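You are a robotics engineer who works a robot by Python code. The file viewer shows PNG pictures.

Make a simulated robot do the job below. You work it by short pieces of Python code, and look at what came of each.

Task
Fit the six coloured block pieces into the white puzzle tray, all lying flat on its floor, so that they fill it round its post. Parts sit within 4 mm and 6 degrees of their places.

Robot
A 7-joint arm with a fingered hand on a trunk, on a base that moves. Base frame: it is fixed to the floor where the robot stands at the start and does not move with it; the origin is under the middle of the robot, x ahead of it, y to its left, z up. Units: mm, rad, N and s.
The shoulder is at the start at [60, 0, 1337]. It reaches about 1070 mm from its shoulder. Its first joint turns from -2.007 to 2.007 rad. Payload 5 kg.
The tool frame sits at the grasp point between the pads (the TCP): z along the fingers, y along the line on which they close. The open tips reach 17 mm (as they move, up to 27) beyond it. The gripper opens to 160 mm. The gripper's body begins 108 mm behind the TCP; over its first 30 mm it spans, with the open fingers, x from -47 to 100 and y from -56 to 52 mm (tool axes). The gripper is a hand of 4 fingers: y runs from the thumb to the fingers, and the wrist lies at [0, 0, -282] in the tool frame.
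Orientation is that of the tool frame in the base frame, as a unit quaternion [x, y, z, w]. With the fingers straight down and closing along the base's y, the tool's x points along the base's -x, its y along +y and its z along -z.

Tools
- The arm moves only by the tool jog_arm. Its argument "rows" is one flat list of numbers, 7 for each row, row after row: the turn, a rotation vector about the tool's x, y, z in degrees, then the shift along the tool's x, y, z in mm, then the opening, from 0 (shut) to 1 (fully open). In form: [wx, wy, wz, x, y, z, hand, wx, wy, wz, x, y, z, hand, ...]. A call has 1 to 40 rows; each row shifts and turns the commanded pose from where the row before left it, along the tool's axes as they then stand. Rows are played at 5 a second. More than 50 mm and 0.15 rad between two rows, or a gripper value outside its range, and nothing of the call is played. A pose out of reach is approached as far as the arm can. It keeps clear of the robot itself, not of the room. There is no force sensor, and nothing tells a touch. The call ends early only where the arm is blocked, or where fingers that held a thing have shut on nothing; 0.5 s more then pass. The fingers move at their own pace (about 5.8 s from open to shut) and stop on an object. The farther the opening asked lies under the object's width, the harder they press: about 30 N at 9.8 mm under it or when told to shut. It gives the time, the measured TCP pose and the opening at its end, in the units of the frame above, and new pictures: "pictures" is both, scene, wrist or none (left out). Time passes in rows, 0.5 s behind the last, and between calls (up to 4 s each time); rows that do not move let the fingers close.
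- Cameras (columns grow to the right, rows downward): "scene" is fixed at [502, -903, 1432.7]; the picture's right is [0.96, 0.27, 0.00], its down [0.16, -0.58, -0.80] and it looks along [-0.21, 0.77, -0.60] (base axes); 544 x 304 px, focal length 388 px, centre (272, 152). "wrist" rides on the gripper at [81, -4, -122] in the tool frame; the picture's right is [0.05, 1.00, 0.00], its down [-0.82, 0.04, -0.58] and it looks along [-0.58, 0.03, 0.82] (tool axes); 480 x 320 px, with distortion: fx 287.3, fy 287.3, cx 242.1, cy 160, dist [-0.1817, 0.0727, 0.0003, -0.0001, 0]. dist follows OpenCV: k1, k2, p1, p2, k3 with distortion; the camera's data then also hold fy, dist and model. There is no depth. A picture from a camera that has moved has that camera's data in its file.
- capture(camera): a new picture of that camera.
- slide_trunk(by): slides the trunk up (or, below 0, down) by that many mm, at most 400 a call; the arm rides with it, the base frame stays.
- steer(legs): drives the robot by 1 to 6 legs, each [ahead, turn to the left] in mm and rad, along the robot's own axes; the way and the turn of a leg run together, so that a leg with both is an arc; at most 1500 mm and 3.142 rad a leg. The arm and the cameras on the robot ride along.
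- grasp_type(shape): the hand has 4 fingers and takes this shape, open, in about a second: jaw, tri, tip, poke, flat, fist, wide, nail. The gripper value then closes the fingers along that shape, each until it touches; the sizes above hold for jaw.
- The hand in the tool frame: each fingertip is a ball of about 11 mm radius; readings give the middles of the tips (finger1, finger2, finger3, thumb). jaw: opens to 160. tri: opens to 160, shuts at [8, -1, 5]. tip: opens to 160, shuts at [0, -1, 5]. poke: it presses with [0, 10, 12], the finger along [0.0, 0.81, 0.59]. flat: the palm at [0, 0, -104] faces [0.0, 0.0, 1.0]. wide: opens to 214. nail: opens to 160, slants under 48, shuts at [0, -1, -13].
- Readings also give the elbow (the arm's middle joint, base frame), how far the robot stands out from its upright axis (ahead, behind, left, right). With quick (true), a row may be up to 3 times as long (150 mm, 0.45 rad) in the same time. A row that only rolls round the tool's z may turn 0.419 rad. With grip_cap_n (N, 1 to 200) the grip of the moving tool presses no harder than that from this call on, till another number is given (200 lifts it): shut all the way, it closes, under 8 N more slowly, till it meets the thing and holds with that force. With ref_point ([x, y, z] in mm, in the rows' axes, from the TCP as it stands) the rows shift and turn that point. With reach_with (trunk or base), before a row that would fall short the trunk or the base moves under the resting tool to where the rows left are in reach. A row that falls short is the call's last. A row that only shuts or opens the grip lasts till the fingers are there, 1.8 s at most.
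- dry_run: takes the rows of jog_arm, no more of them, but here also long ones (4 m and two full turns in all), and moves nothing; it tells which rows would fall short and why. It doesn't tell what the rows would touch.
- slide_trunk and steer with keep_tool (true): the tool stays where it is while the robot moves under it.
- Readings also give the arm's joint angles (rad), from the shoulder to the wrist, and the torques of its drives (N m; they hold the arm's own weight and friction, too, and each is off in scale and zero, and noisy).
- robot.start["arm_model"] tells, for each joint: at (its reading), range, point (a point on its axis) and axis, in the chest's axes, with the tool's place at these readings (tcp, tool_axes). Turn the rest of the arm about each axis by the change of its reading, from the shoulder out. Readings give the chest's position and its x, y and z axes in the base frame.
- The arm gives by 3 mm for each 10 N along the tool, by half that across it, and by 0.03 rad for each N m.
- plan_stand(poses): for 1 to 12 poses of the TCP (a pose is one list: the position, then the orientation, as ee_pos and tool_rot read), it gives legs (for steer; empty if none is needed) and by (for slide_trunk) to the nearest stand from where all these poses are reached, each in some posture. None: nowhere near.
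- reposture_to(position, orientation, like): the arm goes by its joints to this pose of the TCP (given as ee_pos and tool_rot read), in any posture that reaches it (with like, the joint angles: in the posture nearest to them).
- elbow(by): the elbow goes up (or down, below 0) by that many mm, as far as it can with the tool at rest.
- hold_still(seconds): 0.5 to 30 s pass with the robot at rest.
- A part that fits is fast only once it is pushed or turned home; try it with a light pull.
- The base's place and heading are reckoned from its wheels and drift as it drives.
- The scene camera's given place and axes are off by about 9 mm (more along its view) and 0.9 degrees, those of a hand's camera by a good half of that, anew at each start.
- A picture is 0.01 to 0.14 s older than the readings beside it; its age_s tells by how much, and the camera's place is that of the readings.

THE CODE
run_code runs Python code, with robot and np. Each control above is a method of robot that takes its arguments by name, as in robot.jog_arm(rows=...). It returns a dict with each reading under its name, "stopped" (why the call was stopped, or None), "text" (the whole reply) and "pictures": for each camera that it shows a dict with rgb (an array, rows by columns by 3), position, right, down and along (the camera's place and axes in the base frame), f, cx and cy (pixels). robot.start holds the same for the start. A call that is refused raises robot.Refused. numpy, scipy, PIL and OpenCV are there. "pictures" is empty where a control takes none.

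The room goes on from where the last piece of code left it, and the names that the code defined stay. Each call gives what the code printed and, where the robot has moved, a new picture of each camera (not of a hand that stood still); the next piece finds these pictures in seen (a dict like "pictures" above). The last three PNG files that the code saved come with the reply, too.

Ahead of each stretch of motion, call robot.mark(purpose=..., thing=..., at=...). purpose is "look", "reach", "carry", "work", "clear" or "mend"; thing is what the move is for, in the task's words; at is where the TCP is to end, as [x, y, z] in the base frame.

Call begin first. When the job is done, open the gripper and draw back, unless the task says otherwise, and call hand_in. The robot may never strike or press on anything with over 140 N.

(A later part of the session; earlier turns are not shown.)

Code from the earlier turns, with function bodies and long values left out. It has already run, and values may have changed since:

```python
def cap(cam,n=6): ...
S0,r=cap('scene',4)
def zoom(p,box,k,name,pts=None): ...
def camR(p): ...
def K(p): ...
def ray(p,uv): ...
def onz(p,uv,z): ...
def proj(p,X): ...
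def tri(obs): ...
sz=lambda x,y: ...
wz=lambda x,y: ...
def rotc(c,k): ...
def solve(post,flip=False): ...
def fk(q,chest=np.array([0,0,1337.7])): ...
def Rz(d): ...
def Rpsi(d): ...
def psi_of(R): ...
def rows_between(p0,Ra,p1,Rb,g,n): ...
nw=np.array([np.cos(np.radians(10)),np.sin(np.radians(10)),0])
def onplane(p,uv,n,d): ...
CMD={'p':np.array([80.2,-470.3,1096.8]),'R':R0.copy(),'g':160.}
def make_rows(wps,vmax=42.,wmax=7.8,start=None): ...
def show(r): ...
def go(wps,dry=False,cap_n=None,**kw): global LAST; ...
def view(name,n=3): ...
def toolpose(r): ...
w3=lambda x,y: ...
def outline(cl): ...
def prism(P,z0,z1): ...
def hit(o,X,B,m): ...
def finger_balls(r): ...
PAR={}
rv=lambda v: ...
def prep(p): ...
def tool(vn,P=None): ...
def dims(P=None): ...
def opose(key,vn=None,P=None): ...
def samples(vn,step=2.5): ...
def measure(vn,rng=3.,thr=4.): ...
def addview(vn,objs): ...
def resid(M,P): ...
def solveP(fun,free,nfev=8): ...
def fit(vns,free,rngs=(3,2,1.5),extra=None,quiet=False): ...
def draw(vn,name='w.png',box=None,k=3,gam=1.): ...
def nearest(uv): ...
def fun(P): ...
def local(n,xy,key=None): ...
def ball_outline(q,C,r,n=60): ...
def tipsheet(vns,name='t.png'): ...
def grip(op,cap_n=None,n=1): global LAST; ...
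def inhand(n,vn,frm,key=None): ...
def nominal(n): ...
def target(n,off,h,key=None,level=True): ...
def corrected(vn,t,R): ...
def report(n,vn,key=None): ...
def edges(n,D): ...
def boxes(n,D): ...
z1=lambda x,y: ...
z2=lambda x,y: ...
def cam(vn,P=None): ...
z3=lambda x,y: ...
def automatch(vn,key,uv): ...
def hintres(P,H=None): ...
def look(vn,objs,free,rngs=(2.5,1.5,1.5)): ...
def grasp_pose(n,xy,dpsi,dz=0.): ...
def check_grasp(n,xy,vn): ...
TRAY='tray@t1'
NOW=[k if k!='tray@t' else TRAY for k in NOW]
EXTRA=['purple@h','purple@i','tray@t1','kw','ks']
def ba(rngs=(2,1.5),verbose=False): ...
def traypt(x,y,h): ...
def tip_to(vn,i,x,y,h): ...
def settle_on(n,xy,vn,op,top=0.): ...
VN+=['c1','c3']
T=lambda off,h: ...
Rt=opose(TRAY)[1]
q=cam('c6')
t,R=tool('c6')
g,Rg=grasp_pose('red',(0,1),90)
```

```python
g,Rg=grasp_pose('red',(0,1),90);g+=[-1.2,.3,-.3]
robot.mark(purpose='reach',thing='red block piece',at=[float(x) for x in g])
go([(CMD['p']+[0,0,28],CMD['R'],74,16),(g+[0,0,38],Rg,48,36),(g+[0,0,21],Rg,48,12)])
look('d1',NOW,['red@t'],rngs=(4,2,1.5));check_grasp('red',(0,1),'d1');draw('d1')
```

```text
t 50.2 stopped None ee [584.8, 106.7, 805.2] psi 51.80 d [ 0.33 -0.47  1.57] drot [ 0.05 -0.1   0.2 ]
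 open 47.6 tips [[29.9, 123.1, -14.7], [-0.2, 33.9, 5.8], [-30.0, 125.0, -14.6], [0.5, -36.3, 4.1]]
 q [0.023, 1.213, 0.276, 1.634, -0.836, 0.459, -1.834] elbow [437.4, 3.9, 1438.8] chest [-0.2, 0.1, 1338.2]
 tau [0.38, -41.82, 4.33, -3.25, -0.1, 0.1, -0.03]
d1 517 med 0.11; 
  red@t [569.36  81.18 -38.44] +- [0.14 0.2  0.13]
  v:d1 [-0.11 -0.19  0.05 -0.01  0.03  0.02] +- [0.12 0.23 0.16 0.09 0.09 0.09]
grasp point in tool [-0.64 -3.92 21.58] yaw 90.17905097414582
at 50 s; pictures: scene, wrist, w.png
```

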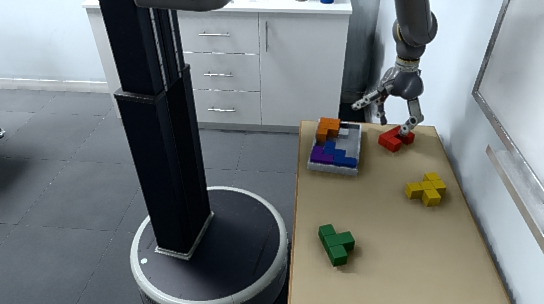

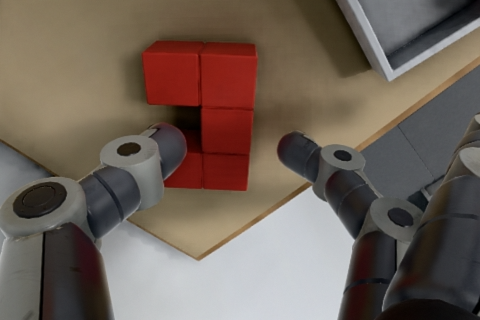

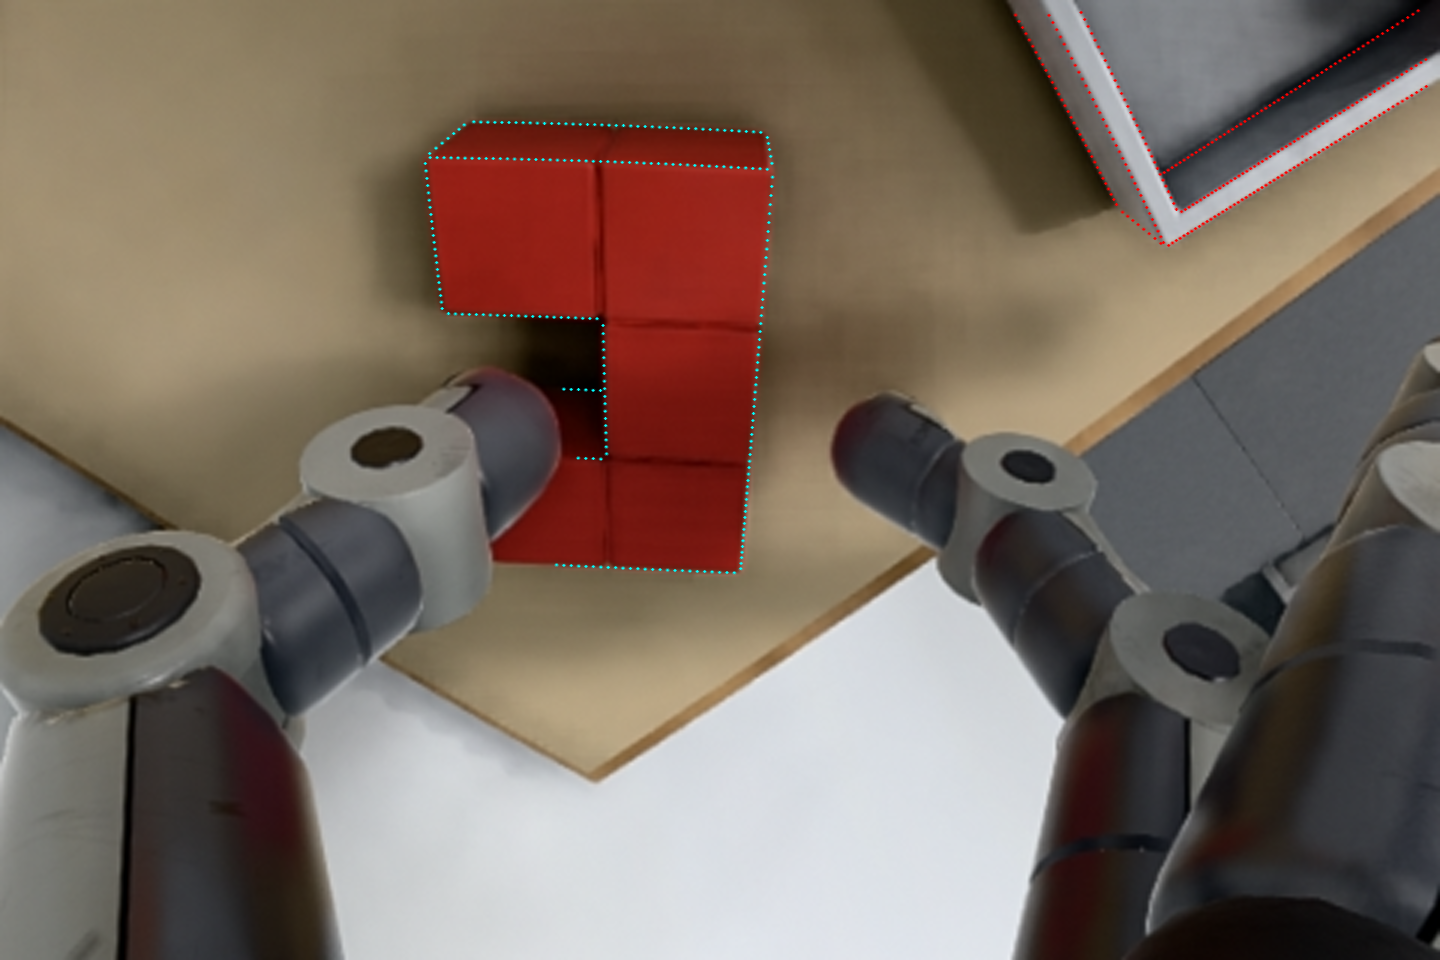

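```python
t,R=tool('d1');e=R.T@(local('red',(0,1))-t)-[0,-1.0,-.8]
go([(CMD['p']+R@(e*[1,1,.3]),CMD['R'],44,7),(CMD['p']+R@e,CMD['R'],40,7)])
look('d2',NOW,['red@t'],rngs=(3,2,1.5));check_grasp('red',(0,1),'d2');draw('d2')
```

```text
t 51.7 stopped None ee [587.3, 104.2, 782.9] psi 51.80 d [ 0.12 -1.68  1.65] drot [ 0.05 -0.1   0.2 ]
 open 39.7 tips [[29.8, 123.0, -13.2], [-0.5, 29.5, 5.8], [-30.6, 124.1, -15.3], [-0.4, -32.8, 3.4]]
 q [0.017, 1.265, 0.267, 1.59, -0.841, 0.449, -1.833] elbow [441.9, 4.7, 1415.1] chest [-0.1, 0.1, 1338.2]
 tau [0.38, -42.02, 3.83, -3.24, -0.07, -0.09, 0.03]
d2 490 med 0.15; 
  red@t [569.36  81.26 -38.53] +- [0.14 0.23 0.13]
  v:d2 [ 0.13  0.19  0.96 -0.07  0.04 -0.  ] +- [0.11 0.25 0.13 0.09 0.1  0.1 ]
grasp point in tool [-0.41 -0.74  0.31] yaw 90.22556213058003
at 52 s; pictures: scene, wrist, w.png
```

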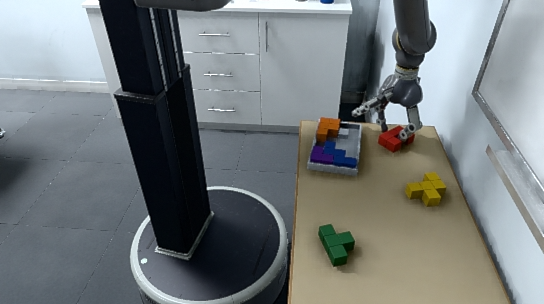

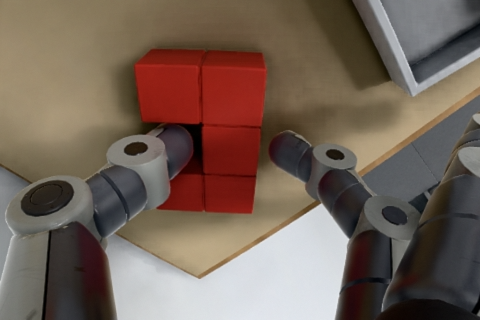

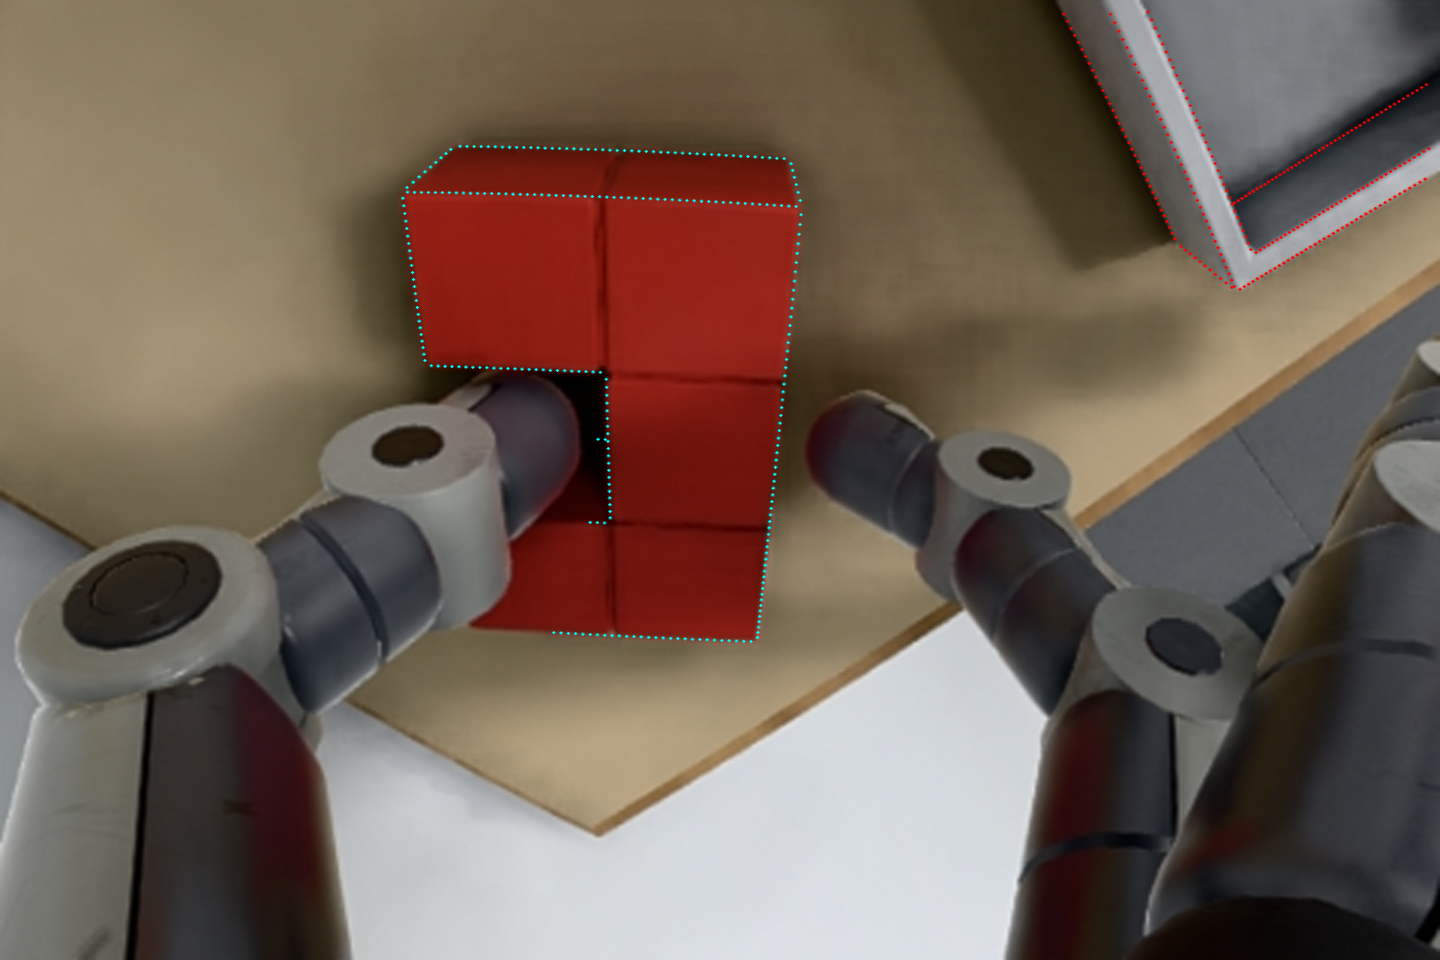

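```python
def close_lift(op,down=0.,up=46):
    global LAST
    pre=([0,0,0,0,0,down,CMD['g']/160.] if down else [])+[0,0,0,0,0,0,op/160.]
    CMD['p']=CMD['p']+CMD['R'][:,2]*down;CMD['g']=op
    rows,S=make_rows([(CMD['p']+[0,0,up],CMD['R'],op,15)])
    r=robot.jog_arm(rows=[float(x) for x in pre+[0,0,0,0,0,0,op/160.]+list(rows.ravel())],grip_cap_n=18)
    CMD.update(p=S[-1][0]);LAST=r;show(r)
inhand('red','d2','red@t');PAR['red@h'][2]+=1.5;NOW.remove('red@t');print(PAR['red@h'])
t,R=target('red',(0.2,0.1),8,level=False)
robot.mark(purpose='carry',thing='red block piece',at=[float(x) for x in t])
close_lift(19,down=1.2,up=50)
look('d3',NOW+['red@h'],['red@h'],rngs=(4,2,1.5));draw('d3')
```

```text
[-29.56  -0.59 -27.03   0.07   0.03 -90.23]
t 54.5 stopped None ee [588.5, 105.3, 831.6] psi 51.80 d [ 1.32 -0.58  1.55] drot [ 0.05 -0.1   0.2 ]
 open 23.4 tips [[30.3, 95.8, 4.9], [0.0, 21.0, 5.9], [-29.7, 94.2, 5.1], [-0.2, -25.5, 4.1]]
 q [0.044, 1.157, 0.298, 1.669, -0.833, 0.492, -1.857] elbow [431.5, -6.4, 1460.1] chest [-0.1, 0.1, 1338.2]
 tau [0.79, -41.62, 4.56, -4.2, -0.02, 0.05, -0.07]
d3 465 med 0.12; 
  red@h [-29.89  -1.55 -25.72  -0.88   0.15 -90.11] +- [0.08 0.15 0.2  0.4  0.15 0.12]
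  v:d3 [-0.31  0.06  0.32 -0.01  0.07  0.07] +- [0.2  0.34 0.53 0.12 0.1  0.09]
at 54 s; pictures: scene, wrist, w.png
```

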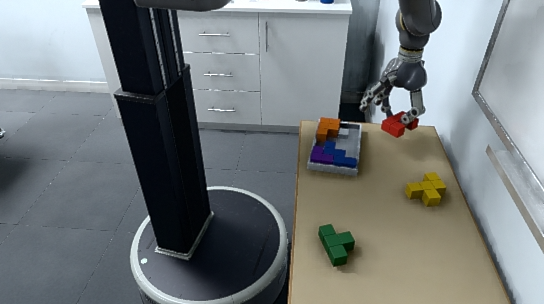

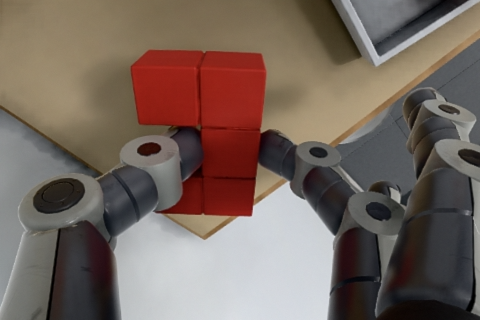

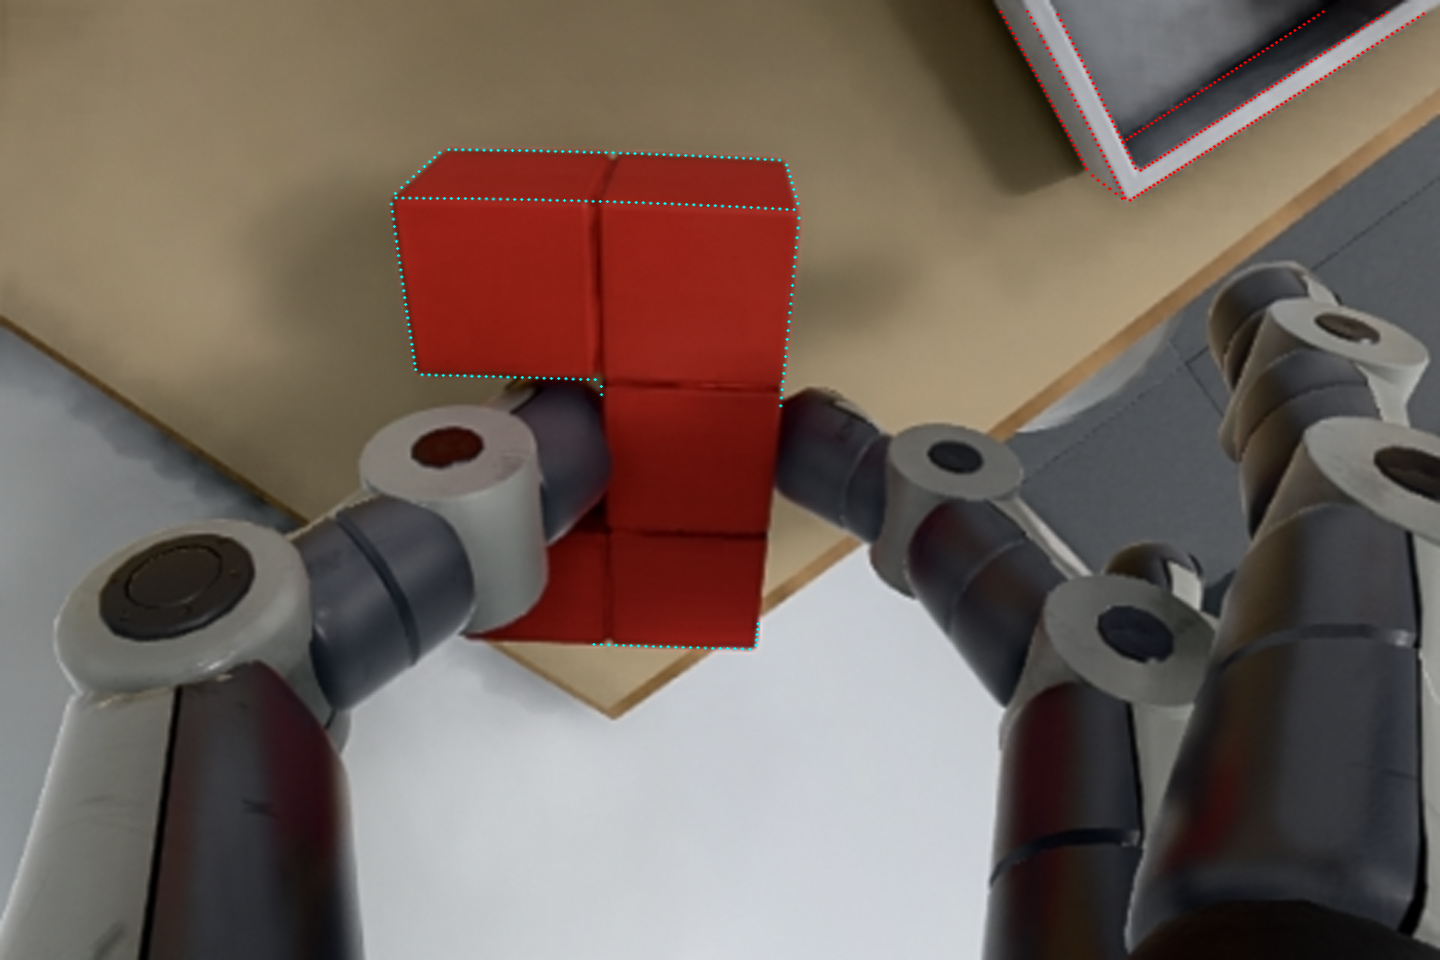

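```python
t,R=target('red',(0.6,0),33,level=False);t+=[-1.2,0,-.3]
go([(t+[0,0,13],R,19,30),(t,R,19,8)])
look('d4',NOW+['red@h'],['red@h'],rngs=(3,2,1.5));VN+=['d1','d4'];EXTRA.append('red@h');ba();report('red','d4');draw('d4')
```

```text
t 59.6 stopped None ee [479.1, 81.6, 820.6] psi -87.73 d [ 0.82 -0.47  0.94] drot [ 0.08 -0.08 -0.01]
 open 23.4 tips [[30.0, 93.5, 5.1], [0.0, 21.0, 5.9], [-29.7, 94.2, 5.1], [-0.2, -25.5, 4.1]]
 q [-0.211, 1.063, -0.023, 2.005, 0.26, 0.084, -0.141] elbow [412.3, 76.9, 1491.9] chest [-0.2, 0.1, 1338.2]
 tau [-0.2, -38.18, 0.34, -1.12, -0.12, -0.11, -0.07]
d4 874 med 0.20; 
  red@h [-30.    -1.59 -25.57  -0.86  -0.07 -90.1 ] +- [0.1  0.2  0.24 0.49 0.2  0.15]
  v:d4 [ 0.29 -1.08 -1.39  0.21 -0.03 -0.  ] +- [0.11 0.05 0.15 0.05 0.09 0.03]
{'scene': 0.16, 'start': 0.13, 'a1': 0.19, 'a2': 0.19, 'a3': 0.23, 'a5': 0.14, 'a6': 0.2, 'a8': 0.22, 'b1': 0.2, 'b3': 0.17, 'b6': 0.19, 'b8': 0.26, 'c1': 0.17, 'c3': 0.21, 'c6': 0.23, 'd1': 0.12, 'd4': 0.2}
{'c': 29.96, 's': 0.51, 'H': 28.27, 'zt': 755.04, 'a': 60.82, 'b': 105.63, 't': 4.65, 'hf': 6.36, 'hw': 23.43, 'ps': 14.45, 'hp': 21.73, 'px': 0.14, 'py': 0.08, 'ch': 1.43, 'cz': 2.51}
he [-0.22  5.74 -1.04  0.06  0.29  0.15] kw [-1.32 -0.02 -0.28 -0.1  -0.02 -0.17] tray [434.31  20.9    2.32] [434.59  20.45   2.14]
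purple@i [-1.09 -0.82 -0.09]
orange@i [-0.96  0.77  0.06]
orange@i0 [-0.71 -0.88  0.18]
blue@i [-0.3  -0.44  0.53]
red off its place [ 0.42 -0.92 33.22] rot [0.21 0.63 0.02] min [ 0.4  -0.93 32.64] max [ 0.44 -0.9  33.64]
at 60 s; pictures: scene, wrist, w.png
```

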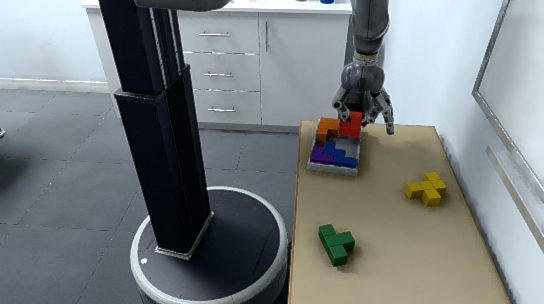

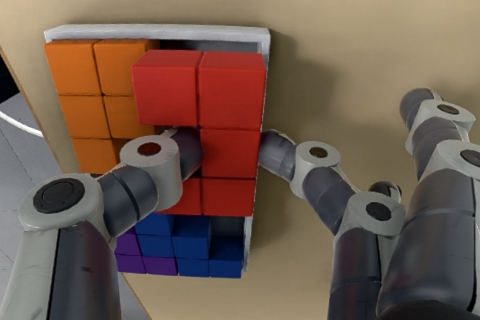

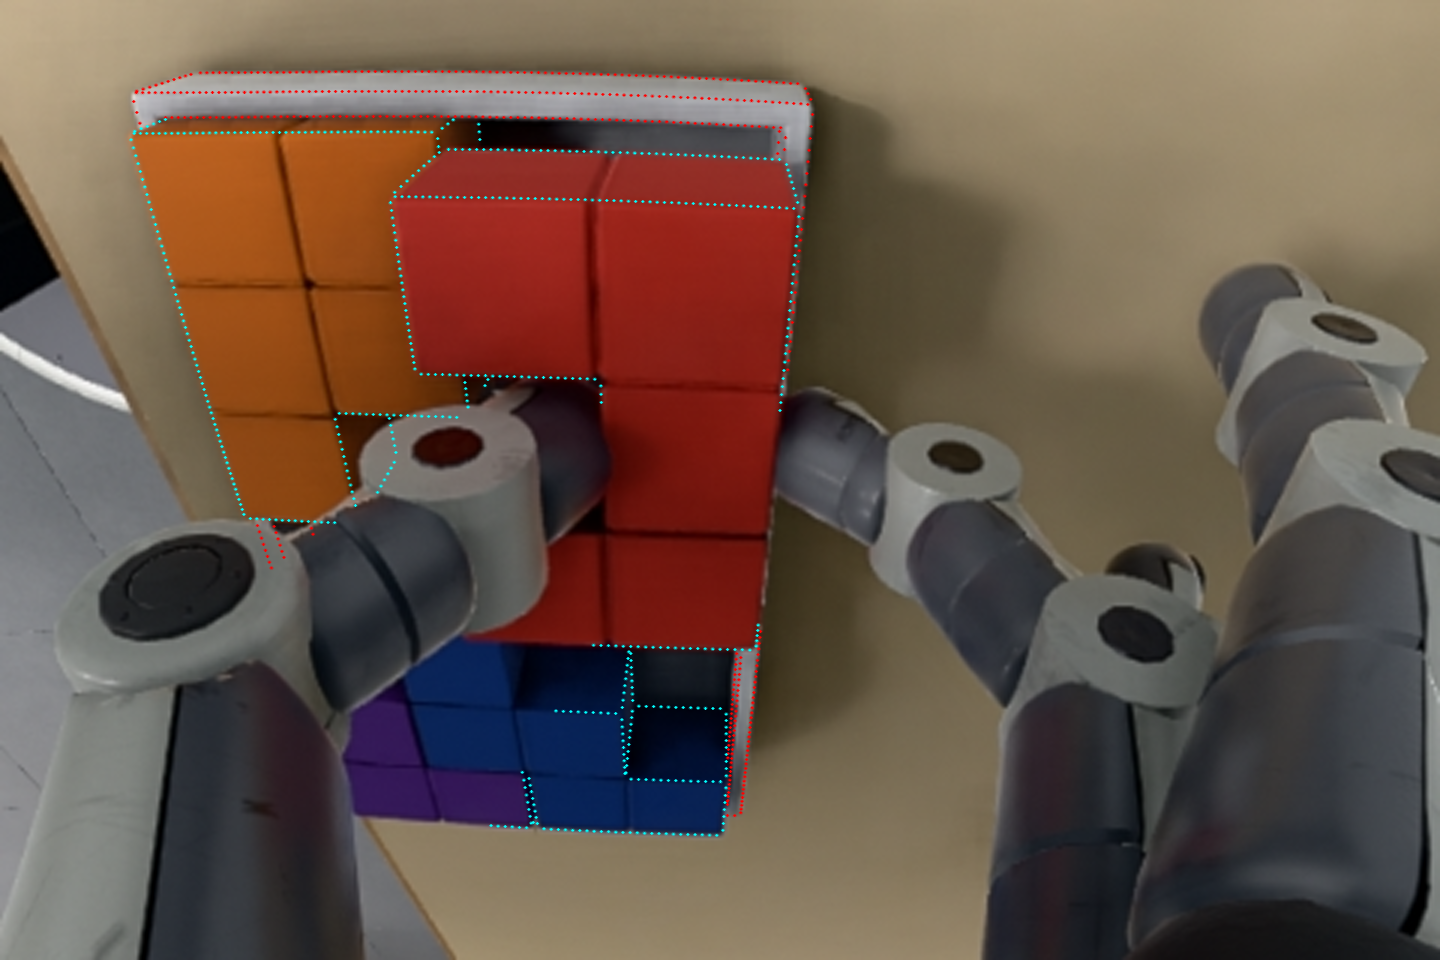

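```python
T=lambda vn,n,off,h,level=False:corrected(vn,*target(n,off,h,level=level))
go([(*T('d4','red',(-.1,-.5),21),19,5)])
look('d5',NOW+['red@h'],['red@h']);report('red','d5');draw('d5','w.png',(20,0,320,240),4)
```

```text
t 60.9 stopped None ee [478.3, 81.2, 807.8] psi -87.57 d [ 0.49 -1.36  0.1 ] drot [ 0.25 -0.15  0.18]
 open 23.4 tips [[30.0, 93.5, 5.1], [0.0, 21.0, 5.9], [-29.7, 94.2, 5.1], [-0.2, -25.5, 4.1]]
 q [-0.209, 1.096, -0.017, 1.983, 0.262, 0.072, -0.138] elbow [415.6, 74.2, 1477.2] chest [-0.0, 0.1, 1338.2]
 tau [0.65, -38.18, 0.43, -1.5, -0.05, -0.15, 0.0]
d5 907 med 0.24; 
  red@h [-30.13  -1.13 -25.11   0.19   0.26 -89.9 ] +- [0.09 0.16 0.23 0.44 0.2  0.13]
  v:d5 [-0.4   0.47 -0.04  0.25 -0.03  0.07] +- [0.1  0.04 0.13 0.05 0.1  0.03]
red off its place [ 0.25  0.18 21.16] rot [ 0.53 -0.26  0.38] min [-0.05  0.03 20.64] max [ 0.55  0.44 21.74]
at 61 s; pictures: scene, wrist, w.png
```

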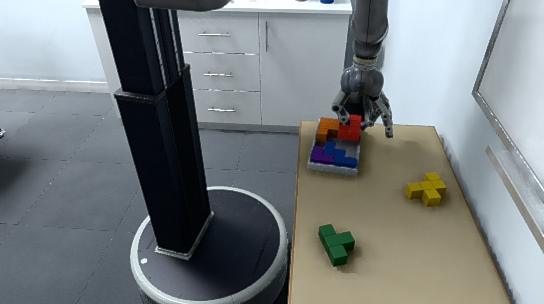

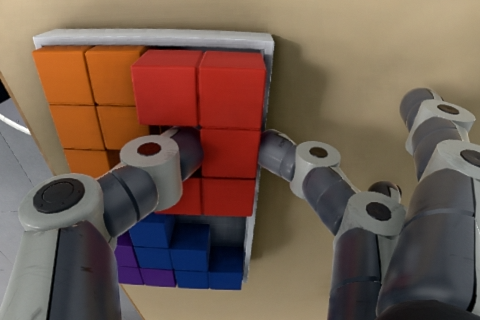

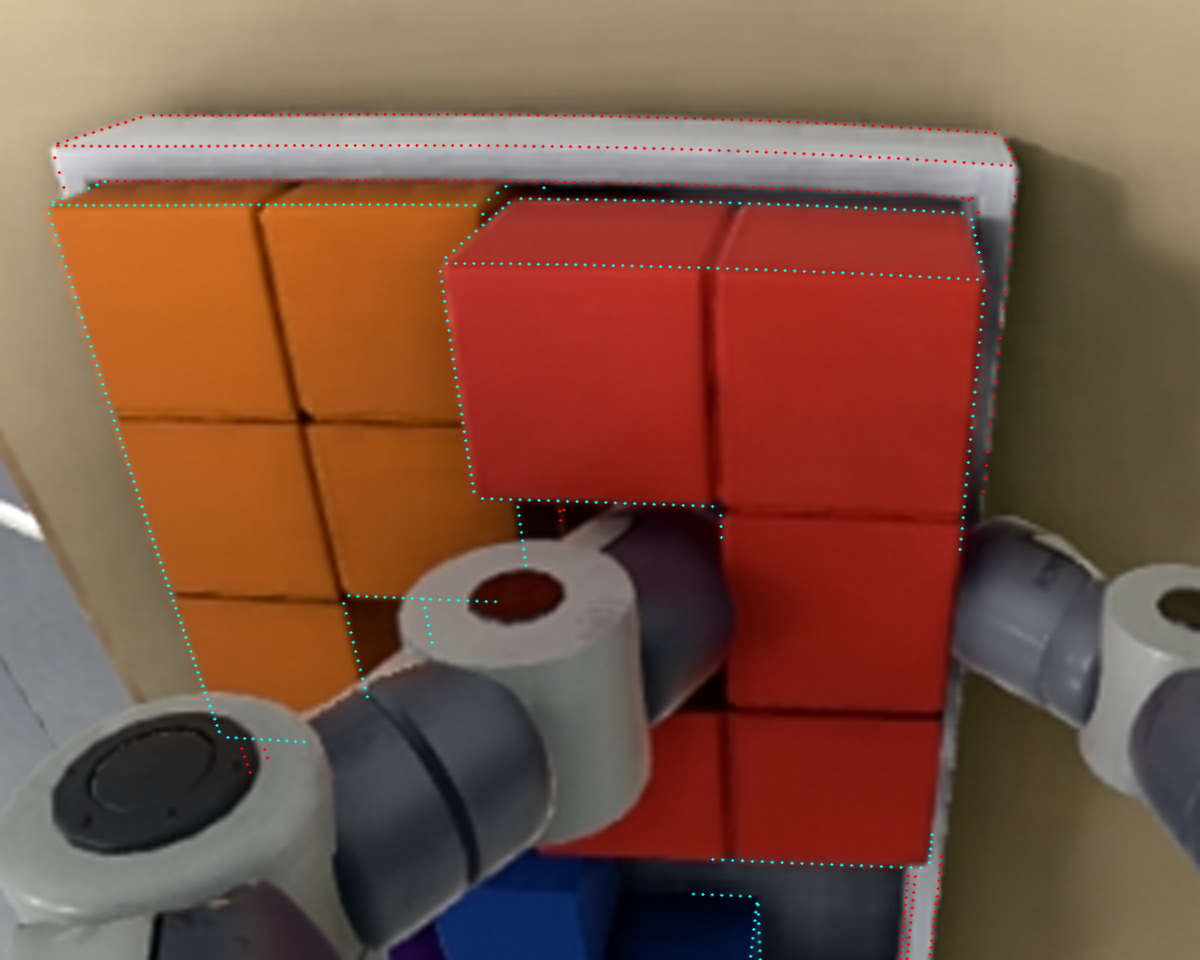

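```python
go([(*T('d5','red',(.1,-.3),15),19,3),(*T('d5','red',(.7,.4),9.8),19,3)])
look('d6',NOW+['red@h'],['red@h']);report('red','d6');draw('d6','w.png',(0,0,320,240),4)
```

```text
t 62.4 stopped None ee [479.3, 82.2, 795.9] psi -88.06 d [ 1.01 -0.56 -0.2 ] drot [0.02 0.1  0.07]
 open 23.4 tips [[30.0, 93.5, 5.1], [0.0, 21.0, 5.9], [-29.7, 94.2, 5.1], [-0.2, -25.5, 4.1]]
 q [-0.229, 1.127, -0.031, 1.957, 0.269, 0.079, -0.126] elbow [414.7, 83.8, 1470.0] chest [-0.1, -0.0, 1338.2]
 tau [0.77, -38.26, 0.5, -1.77, -0.11, -0.22, -0.03]
d6 888 med 0.25; 
  red@h [-30.09  -0.94 -25.09   0.38   0.47 -89.99] +- [0.18 0.22 0.36 0.54 0.28 0.15]
  v:d6 [ 0.33  0.37  0.56  0.22 -0.08  0.03] +- [0.09 0.04 0.13 0.04 0.09 0.03]
red off its place [1.01 0.24 9.69] rot [ 0.16 -0.12 -0.21] min [0.85 0.1  9.52] max [1.17 0.32 9.9 ]
at 62 s; pictures: scene, wrist, w.png
```

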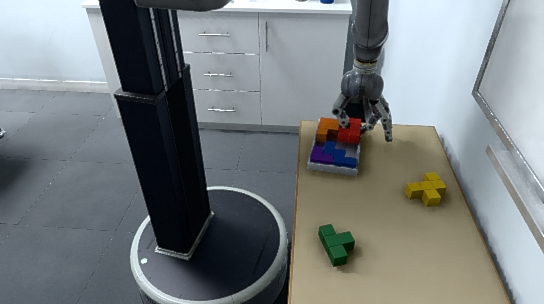

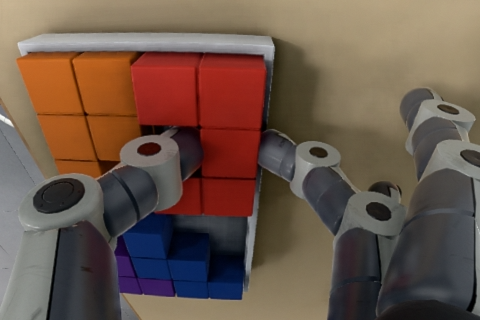

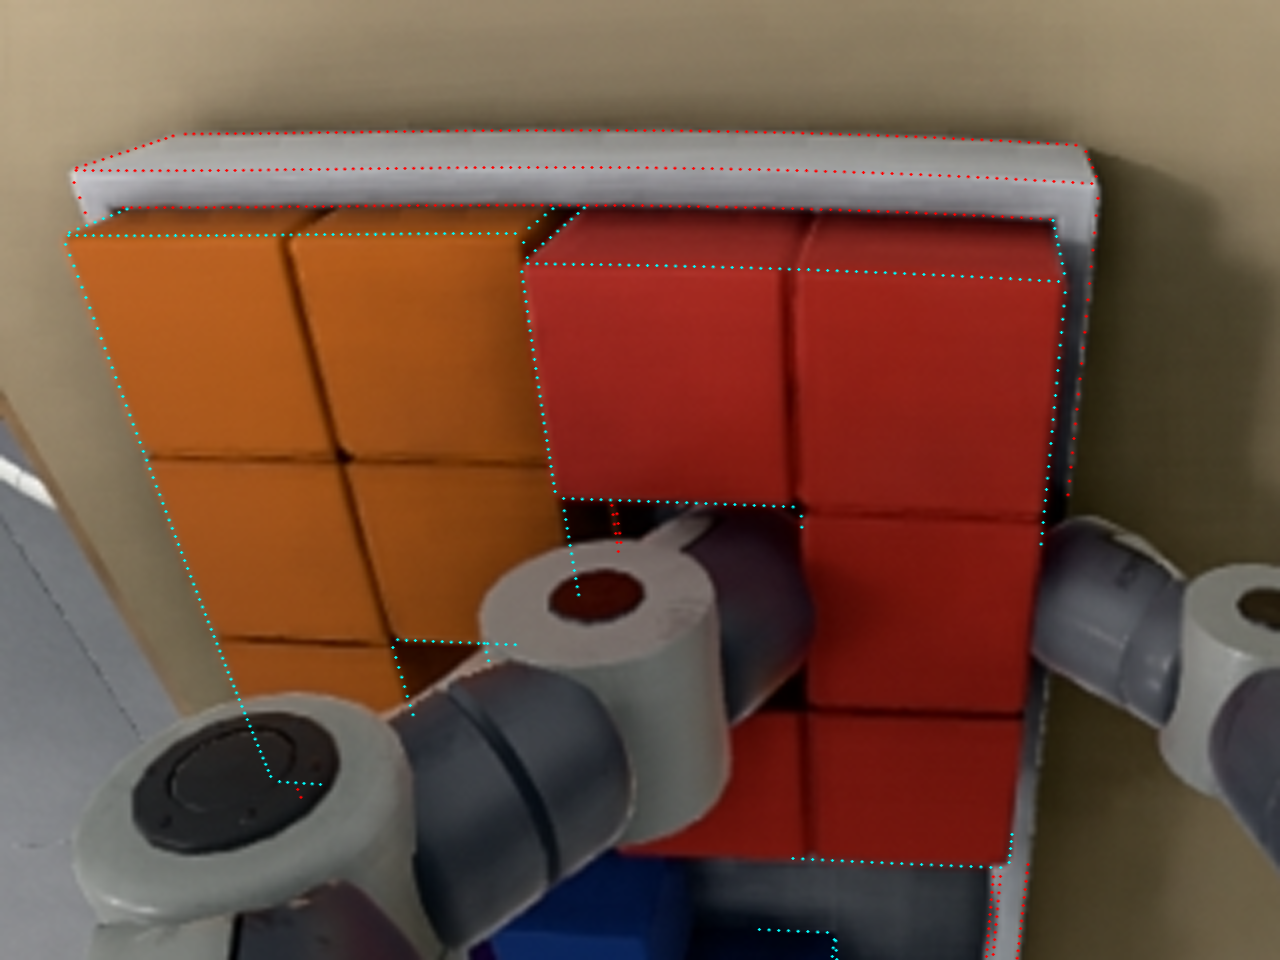

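```python
robot.mark(purpose='clear',thing='red block piece',at=[float(x) for x in CMD['p']+[0,0,30]])
grip(38)
PAR['red@i']=nominal('red')+[.8,.2,0];NOW.append('red@i')
look('d7',NOW,['red@i'],rngs=(3,2,1.5));VN.append('d7');EXTRA.append('red@i');ba();draw('d7')
# yellow: room to the wall
g,Rg=grasp_pose('yellow',(1,1),90);print(g,psi_of(Rg),g@nw)
go([(CMD['p']+[0,0,26],CMD['R'],42,16),(g+[0,0,42],Rg,104,36),(g,Rg,104,14)],dry=True)
```

```text
t 63.9 stopped None ee [479.3, 82.2, 796.4] psi -88.06 d [ 1.01 -0.56  0.3 ] drot [0.02 0.1  0.07]
 open 38.0 tips [[30.0, 122.5, -13.3], [-0.2, 29.4, 6.6], [-29.9, 124.2, -14.1], [-0.1, -30.8, 4.0]]
 q [-0.229, 1.126, -0.031, 1.957, 0.269, 0.079, -0.126] elbow [414.7, 83.8, 1470.0] chest [-0.2, 0.1, 1338.2]
 tau [0.36, -36.95, 0.12, -1.91, -0.07, -0.16, -0.06]
d7 1040 med 0.24; 
  red@i [ 45.53  89.76 180.  ] +- [0.08 0.07 0.1 ]
  v:d7 [0.39 0.25 0.12 0.15 0.05 0.  ] +- [0.06 0.03 0.1  0.04 0.07 0.03]
{'scene': 0.16, 'start': 0.13, 'a1': 0.19, 'a2': 0.19, 'a3': 0.22, 'a5': 0.14, 'a6': 0.19, 'a8': 0.22, 'b1': 0.2, 'b3': 0.16, 'b6': 0.18, 'b8': 0.27, 'c1': 0.18, 'c3': 0.21, 'c6': 0.23, 'd1': 0.12, 'd4': 0.2, 'd7': 0.22}
{'c': 29.95, 's': 0.5, 'H': 28.29, 'zt': 755.21, 'a': 60.86, 'b': 105.66, 't': 4.65, 'hf': 6.25, 'hw': 23.32, 'ps': 14.46, 'hp': 21.64, 'px': 0.13, 'py': 0.1, 'ch': 1.45, 'cz': 2.5}
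he [-0.37  5.75 -1.04  0.08  0.34  0.17] kw [-1.55 -0.12 -0.4  -0.15 -0.06 -0.21] tray [434.28  20.91   2.31] [434.52  20.44   2.11]
purple@i [-1.08 -0.87 -0.07]
orange@i [-1.03  0.75  0.12]
orange@i0 [-0.73 -0.83  0.18]
blue@i [-0.24 -0.45  0.57]
red@i [ 0.52 -0.07  0.04]
[ 671.28 -109.46  783.2 ] 113.04244350472226 642.0709600292256
27 every row is in reach
fingertips at the last pose, as now bent (base frame): [[571.0, -186.0, 797.0], [646.0, -121.0, 778.0], [546.0, -131.0, 798.0], [701.0, -98.0, 780.0]]
at 64 s; pictures: scene, wrist, w.png
```

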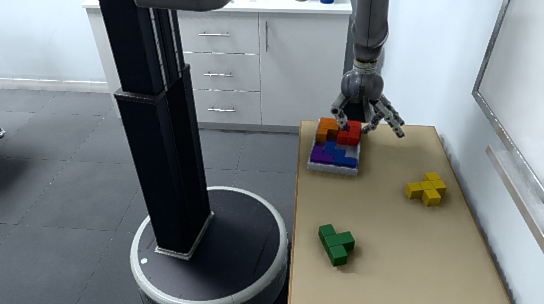

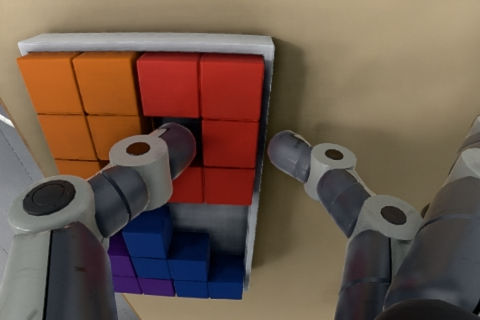

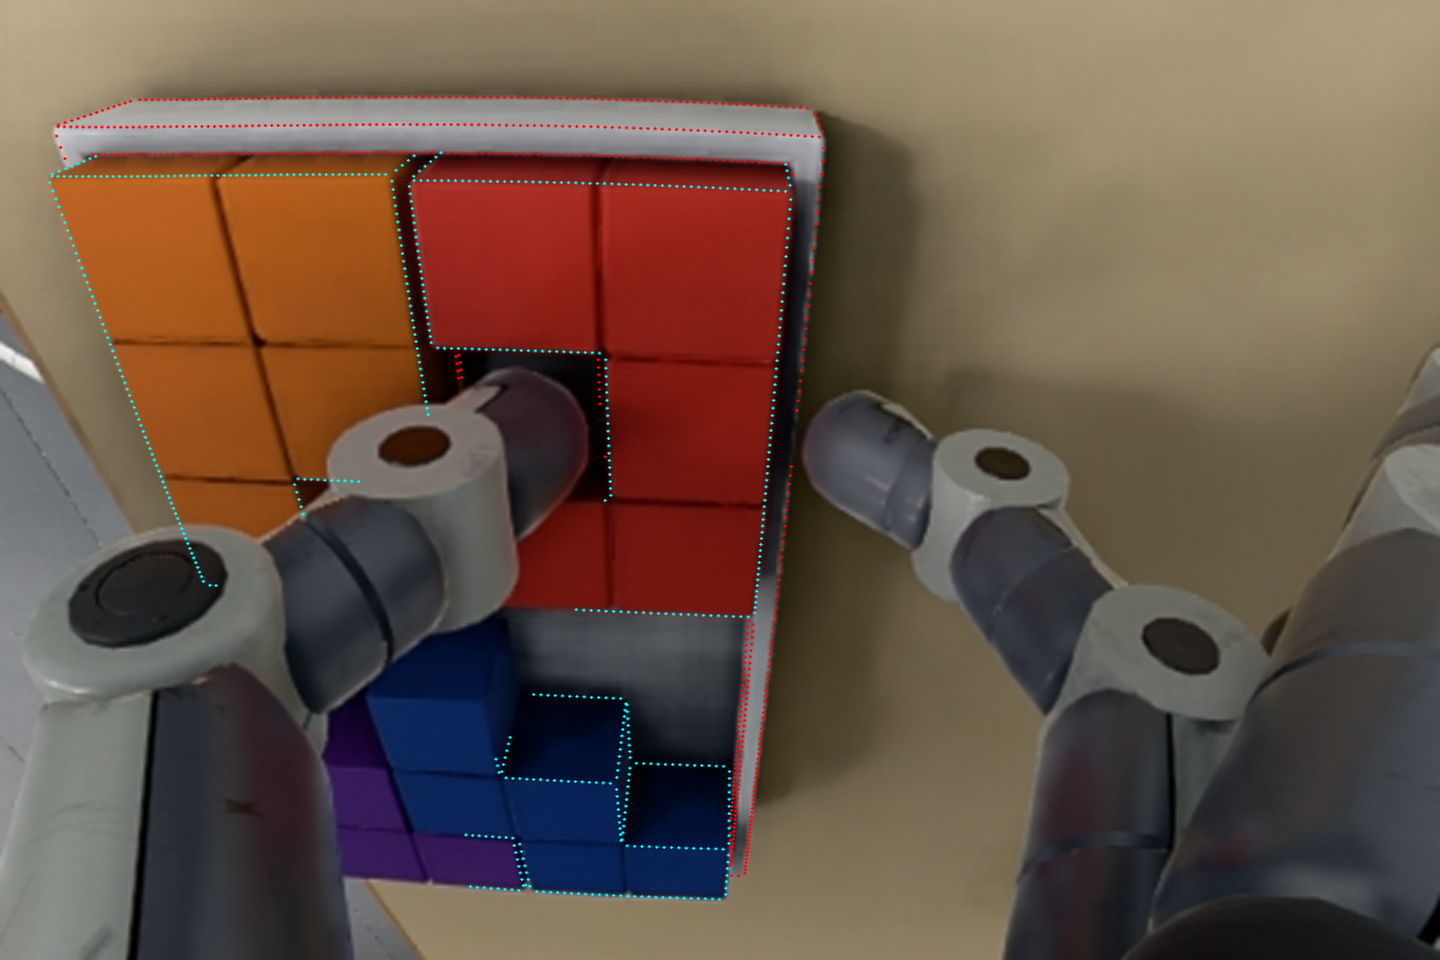

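```python
q=cam('scene');print('table far edge',onz(q,[sz(928,158),sz(1319,1085)],755)@nw,'skirting',onz(cam('start'),[(150,169),(280,153),(330,148)],0)@nw)
for d in(750,765):
    A=onplane(q,np.array([(1527,452)])/3,nw,d)[0];tw=np.array([-nw[1],nw[0],0]);B=onplane(q,np.array([(1466,435),(1458,457)])/3,tw,A@tw);print(d,A@tw,B@nw,B[:,2])
g,Rg=grasp_pose('yellow',(1,1),90);g+=[-.8,.5,-1.2]
robot.mark(purpose='reach',thing='yellow block piece',at=[float(x) for x in g])
go([(CMD['p']+[0,0,26],CMD['R'],39,16),([600,-50,822],Rpsi(135),104,36),(g+[0,0,28],Rg,104,24),(g,Rg,104,10)])
look('e1',NOW,['yellow@t'],rngs=(3,2,1.5));check_grasp('yellow',(1,1),'e1');draw('e1')
```

```text
table far edge [741.97 739.26] skirting [762.93 746.91 747.83]
750 -303.23450154787133 [707.15 707.75] [967.01 948.57]
765 -279.04211091892097 [720.59 721.21] [950.01 930.9 ]
t 70.0 stopped None ee [671.7, -109.7, 782.7] psi 113.16 d [ 1.22 -0.74  0.7 ] drot [0.03 0.25 0.12]
 open 101.3 tips [[30.3, 125.2, -15.6], [0.1, 62.1, 5.6], [-30.3, 124.7, -14.5], [-0.3, -64.7, 4.4]]
 q [-0.25, 1.513, -0.702, 1.244, 0.89, 0.925, 1.707] elbow [444.9, 70.2, 1328.6] chest [-0.2, -0.0, 1337.9]
 tau [0.99, -44.53, -5.93, -2.88, -0.1, -0.09, -0.08]
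e1 377 med 0.18; 
  yellow@t [ 658.26 -147.56   22.93] +- [0.6  0.8  0.15]
  v:e1 [ 1.82  0.07  0.21 -0.   -0.13 -0.18] +- [0.56 0.8  0.12 0.08 0.09 0.14]
grasp point in tool [-0.6  -1.43 -0.86] yaw 90.02044125597965
at 70 s; pictures: scene, wrist, w.png
```

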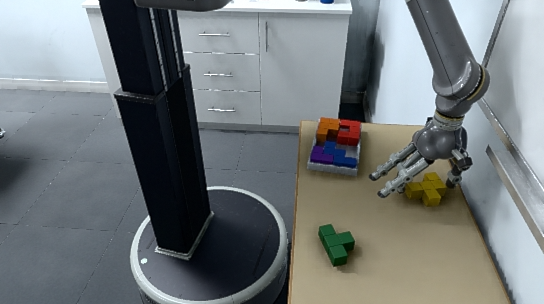

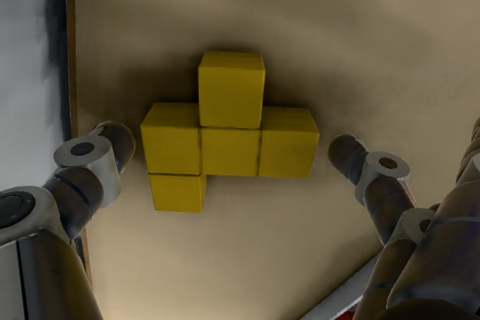

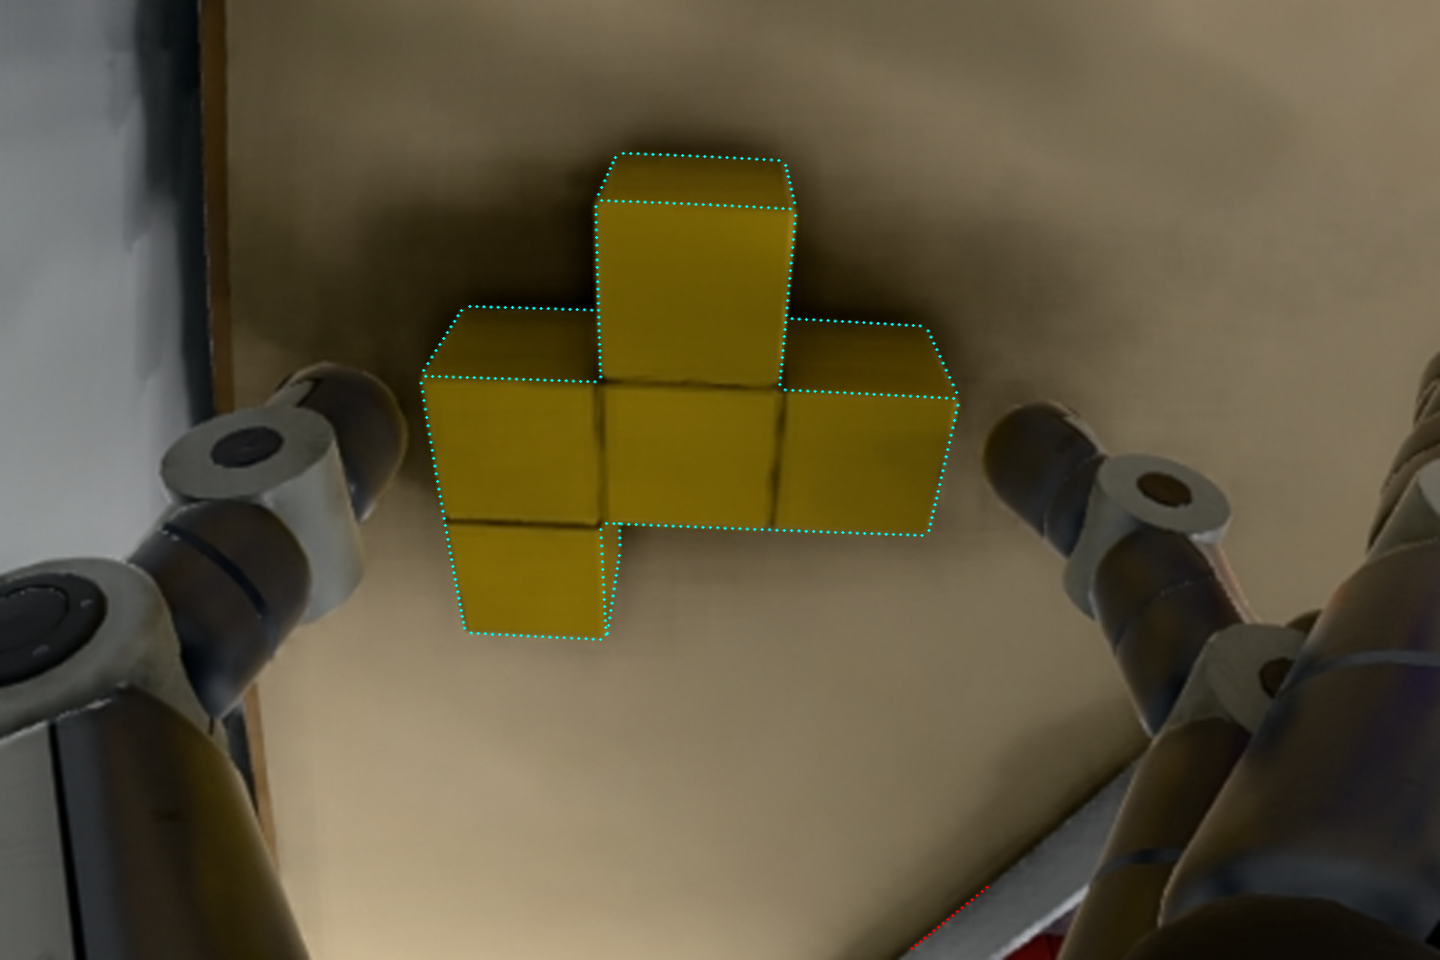

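```python
grip(79,cap_n=18)
inhand('yellow','e1','yellow@t');NOW.remove('yellow@t');print(PAR['yellow@h'])
look('e2',NOW+['yellow@h'],['yellow@h'],rngs=(3,2,1.5))
assert LAST['opening']>81
t,R=target('yellow',(-1,-.5),34,level=False);t+=[-1.2,.5,-.3]
robot.mark(purpose='carry',thing='yellow block piece',at=[float(x) for x in t-[0,0,26]])
go([(CMD['p']+[-4,0,20],CMD['R'],79,12),([600,-70,835],Rpsi(135),79,26),(t+[0,0,13],R,79,30),(t,R,79,8)])
look('e3',NOW+['yellow@h'],['yellow@h'],rngs=(3,2,1.5));VN+=['e1','e3'];EXTRA.append('yellow@h');ba();report('yellow','e3');draw('e3')
```

```text
t 71.3 stopped None ee [671.7, -109.6, 782.5] psi 113.26 d [ 1.22 -0.64  0.5 ] drot [0.03 0.25 0.21]
 open 82.6 tips [[29.6, 114.6, -5.7], [-0.1, 49.9, 6.0], [-29.6, 111.0, -4.9], [0.3, -57.3, 4.0]]
 q [-0.25, 1.513, -0.7, 1.246, 0.892, 0.923, 1.707] elbow [444.9, 70.2, 1328.6] chest [-0.1, 0.1, 1337.8]
 tau [0.85, -44.6, -6.62, -3.43, -0.21, 0.03, -0.01]
[-29.4   28.5  -27.4   -0.07   0.12 -90.02]
e2 339 med 0.19; 
  yellow@h [-29.59  27.06 -26.71   0.02   0.62 -90.09] +- [0.1  0.07 0.2  0.16 0.15 0.07]
  v:e2 [ 0.94  0.03 -0.69 -0.08 -0.09 -0.1 ] +- [0.67 0.8  0.51 0.11 0.11 0.14]
t 77.1 stopped None ee [421.9, 18.8, 821.0] psi -87.73 d [ 1.6  -1.48 -0.87] drot [0.08 0.08 0.07]
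 open 95.8 tips [[29.8, 94.9, 3.9], [-0.1, 49.9, 6.0], [-30.4, 95.5, 3.4], [0.3, -55.3, 3.9]]
 q [-0.023, 1.04, 0.03, 2.18, 0.323, -0.093, -0.278] elbow [413.8, 9.5, 1497.7] chest [-0.2, 0.1, 1337.4]
 tau [1.21, -34.56, 1.39, -0.23, -0.04, -0.16, 0.03]
e3 943 med 0.21; 
  yellow@h [-29.65  27.05 -26.58  -1.22   0.3  -90.01] +- [0.09 0.06 0.17 0.15 0.19 0.06]
  v:e3 [ 0.29  0.47 -0.13  0.05 -0.03  0.07] +- [0.07 0.05 0.08 0.04 0.08 0.03]
{'scene': 0.16, 'start': 0.12, 'a1': 0.19, 'a2': 0.19, 'a3': 0.22, 'a5': 0.14, 'a6': 0.2, 'a8': 0.23, 'b1': 0.2, 'b3': 0.16, 'b6': 0.18, 'b8': 0.26, 'c1': 0.18, 'c3': 0.21, 'c6': 0.23, 'd1': 0.12, 'd4': 0.2, 'd7': 0.24, 'e1': 0.2, 'e3': 0.19}
{'c': 29.94, 's': 0.5, 'H': 28.28, 'zt': 755.22, 'a': 60.84, 'b': 105.66, 't': 4.64, 'hf': 6.25, 'hw': 23.34, 'ps': 14.47, 'hp': 21.62, 'px': 0.07, 'py': 0.1, 'ch': 1.44, 'cz': 2.53}
he [-0.34  5.76 -1.04  0.09  0.35  0.16] kw [-1.53 -0.12 -0.43 -0.15 -0.06 -0.2 ] tray [434.28  20.87   2.32] [434.42  20.42   2.12]
purple@i [-1.08 -0.88 -0.06]
orange@i [-0.95  0.77  0.12]
orange@i0 [-0.74 -0.82  0.18]
blue@i [-0.24 -0.5   0.55]
red@i [ 0.64 -0.06 -0.1 ]
yellow off its place [-1.04 -0.23 34.5 ] rot [0.41 1.31 0.14] min [-1.14 -0.33 33.28] max [-0.91 -0.11 35.54]
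at 77 s; pictures: scene, wrist, w.png
```

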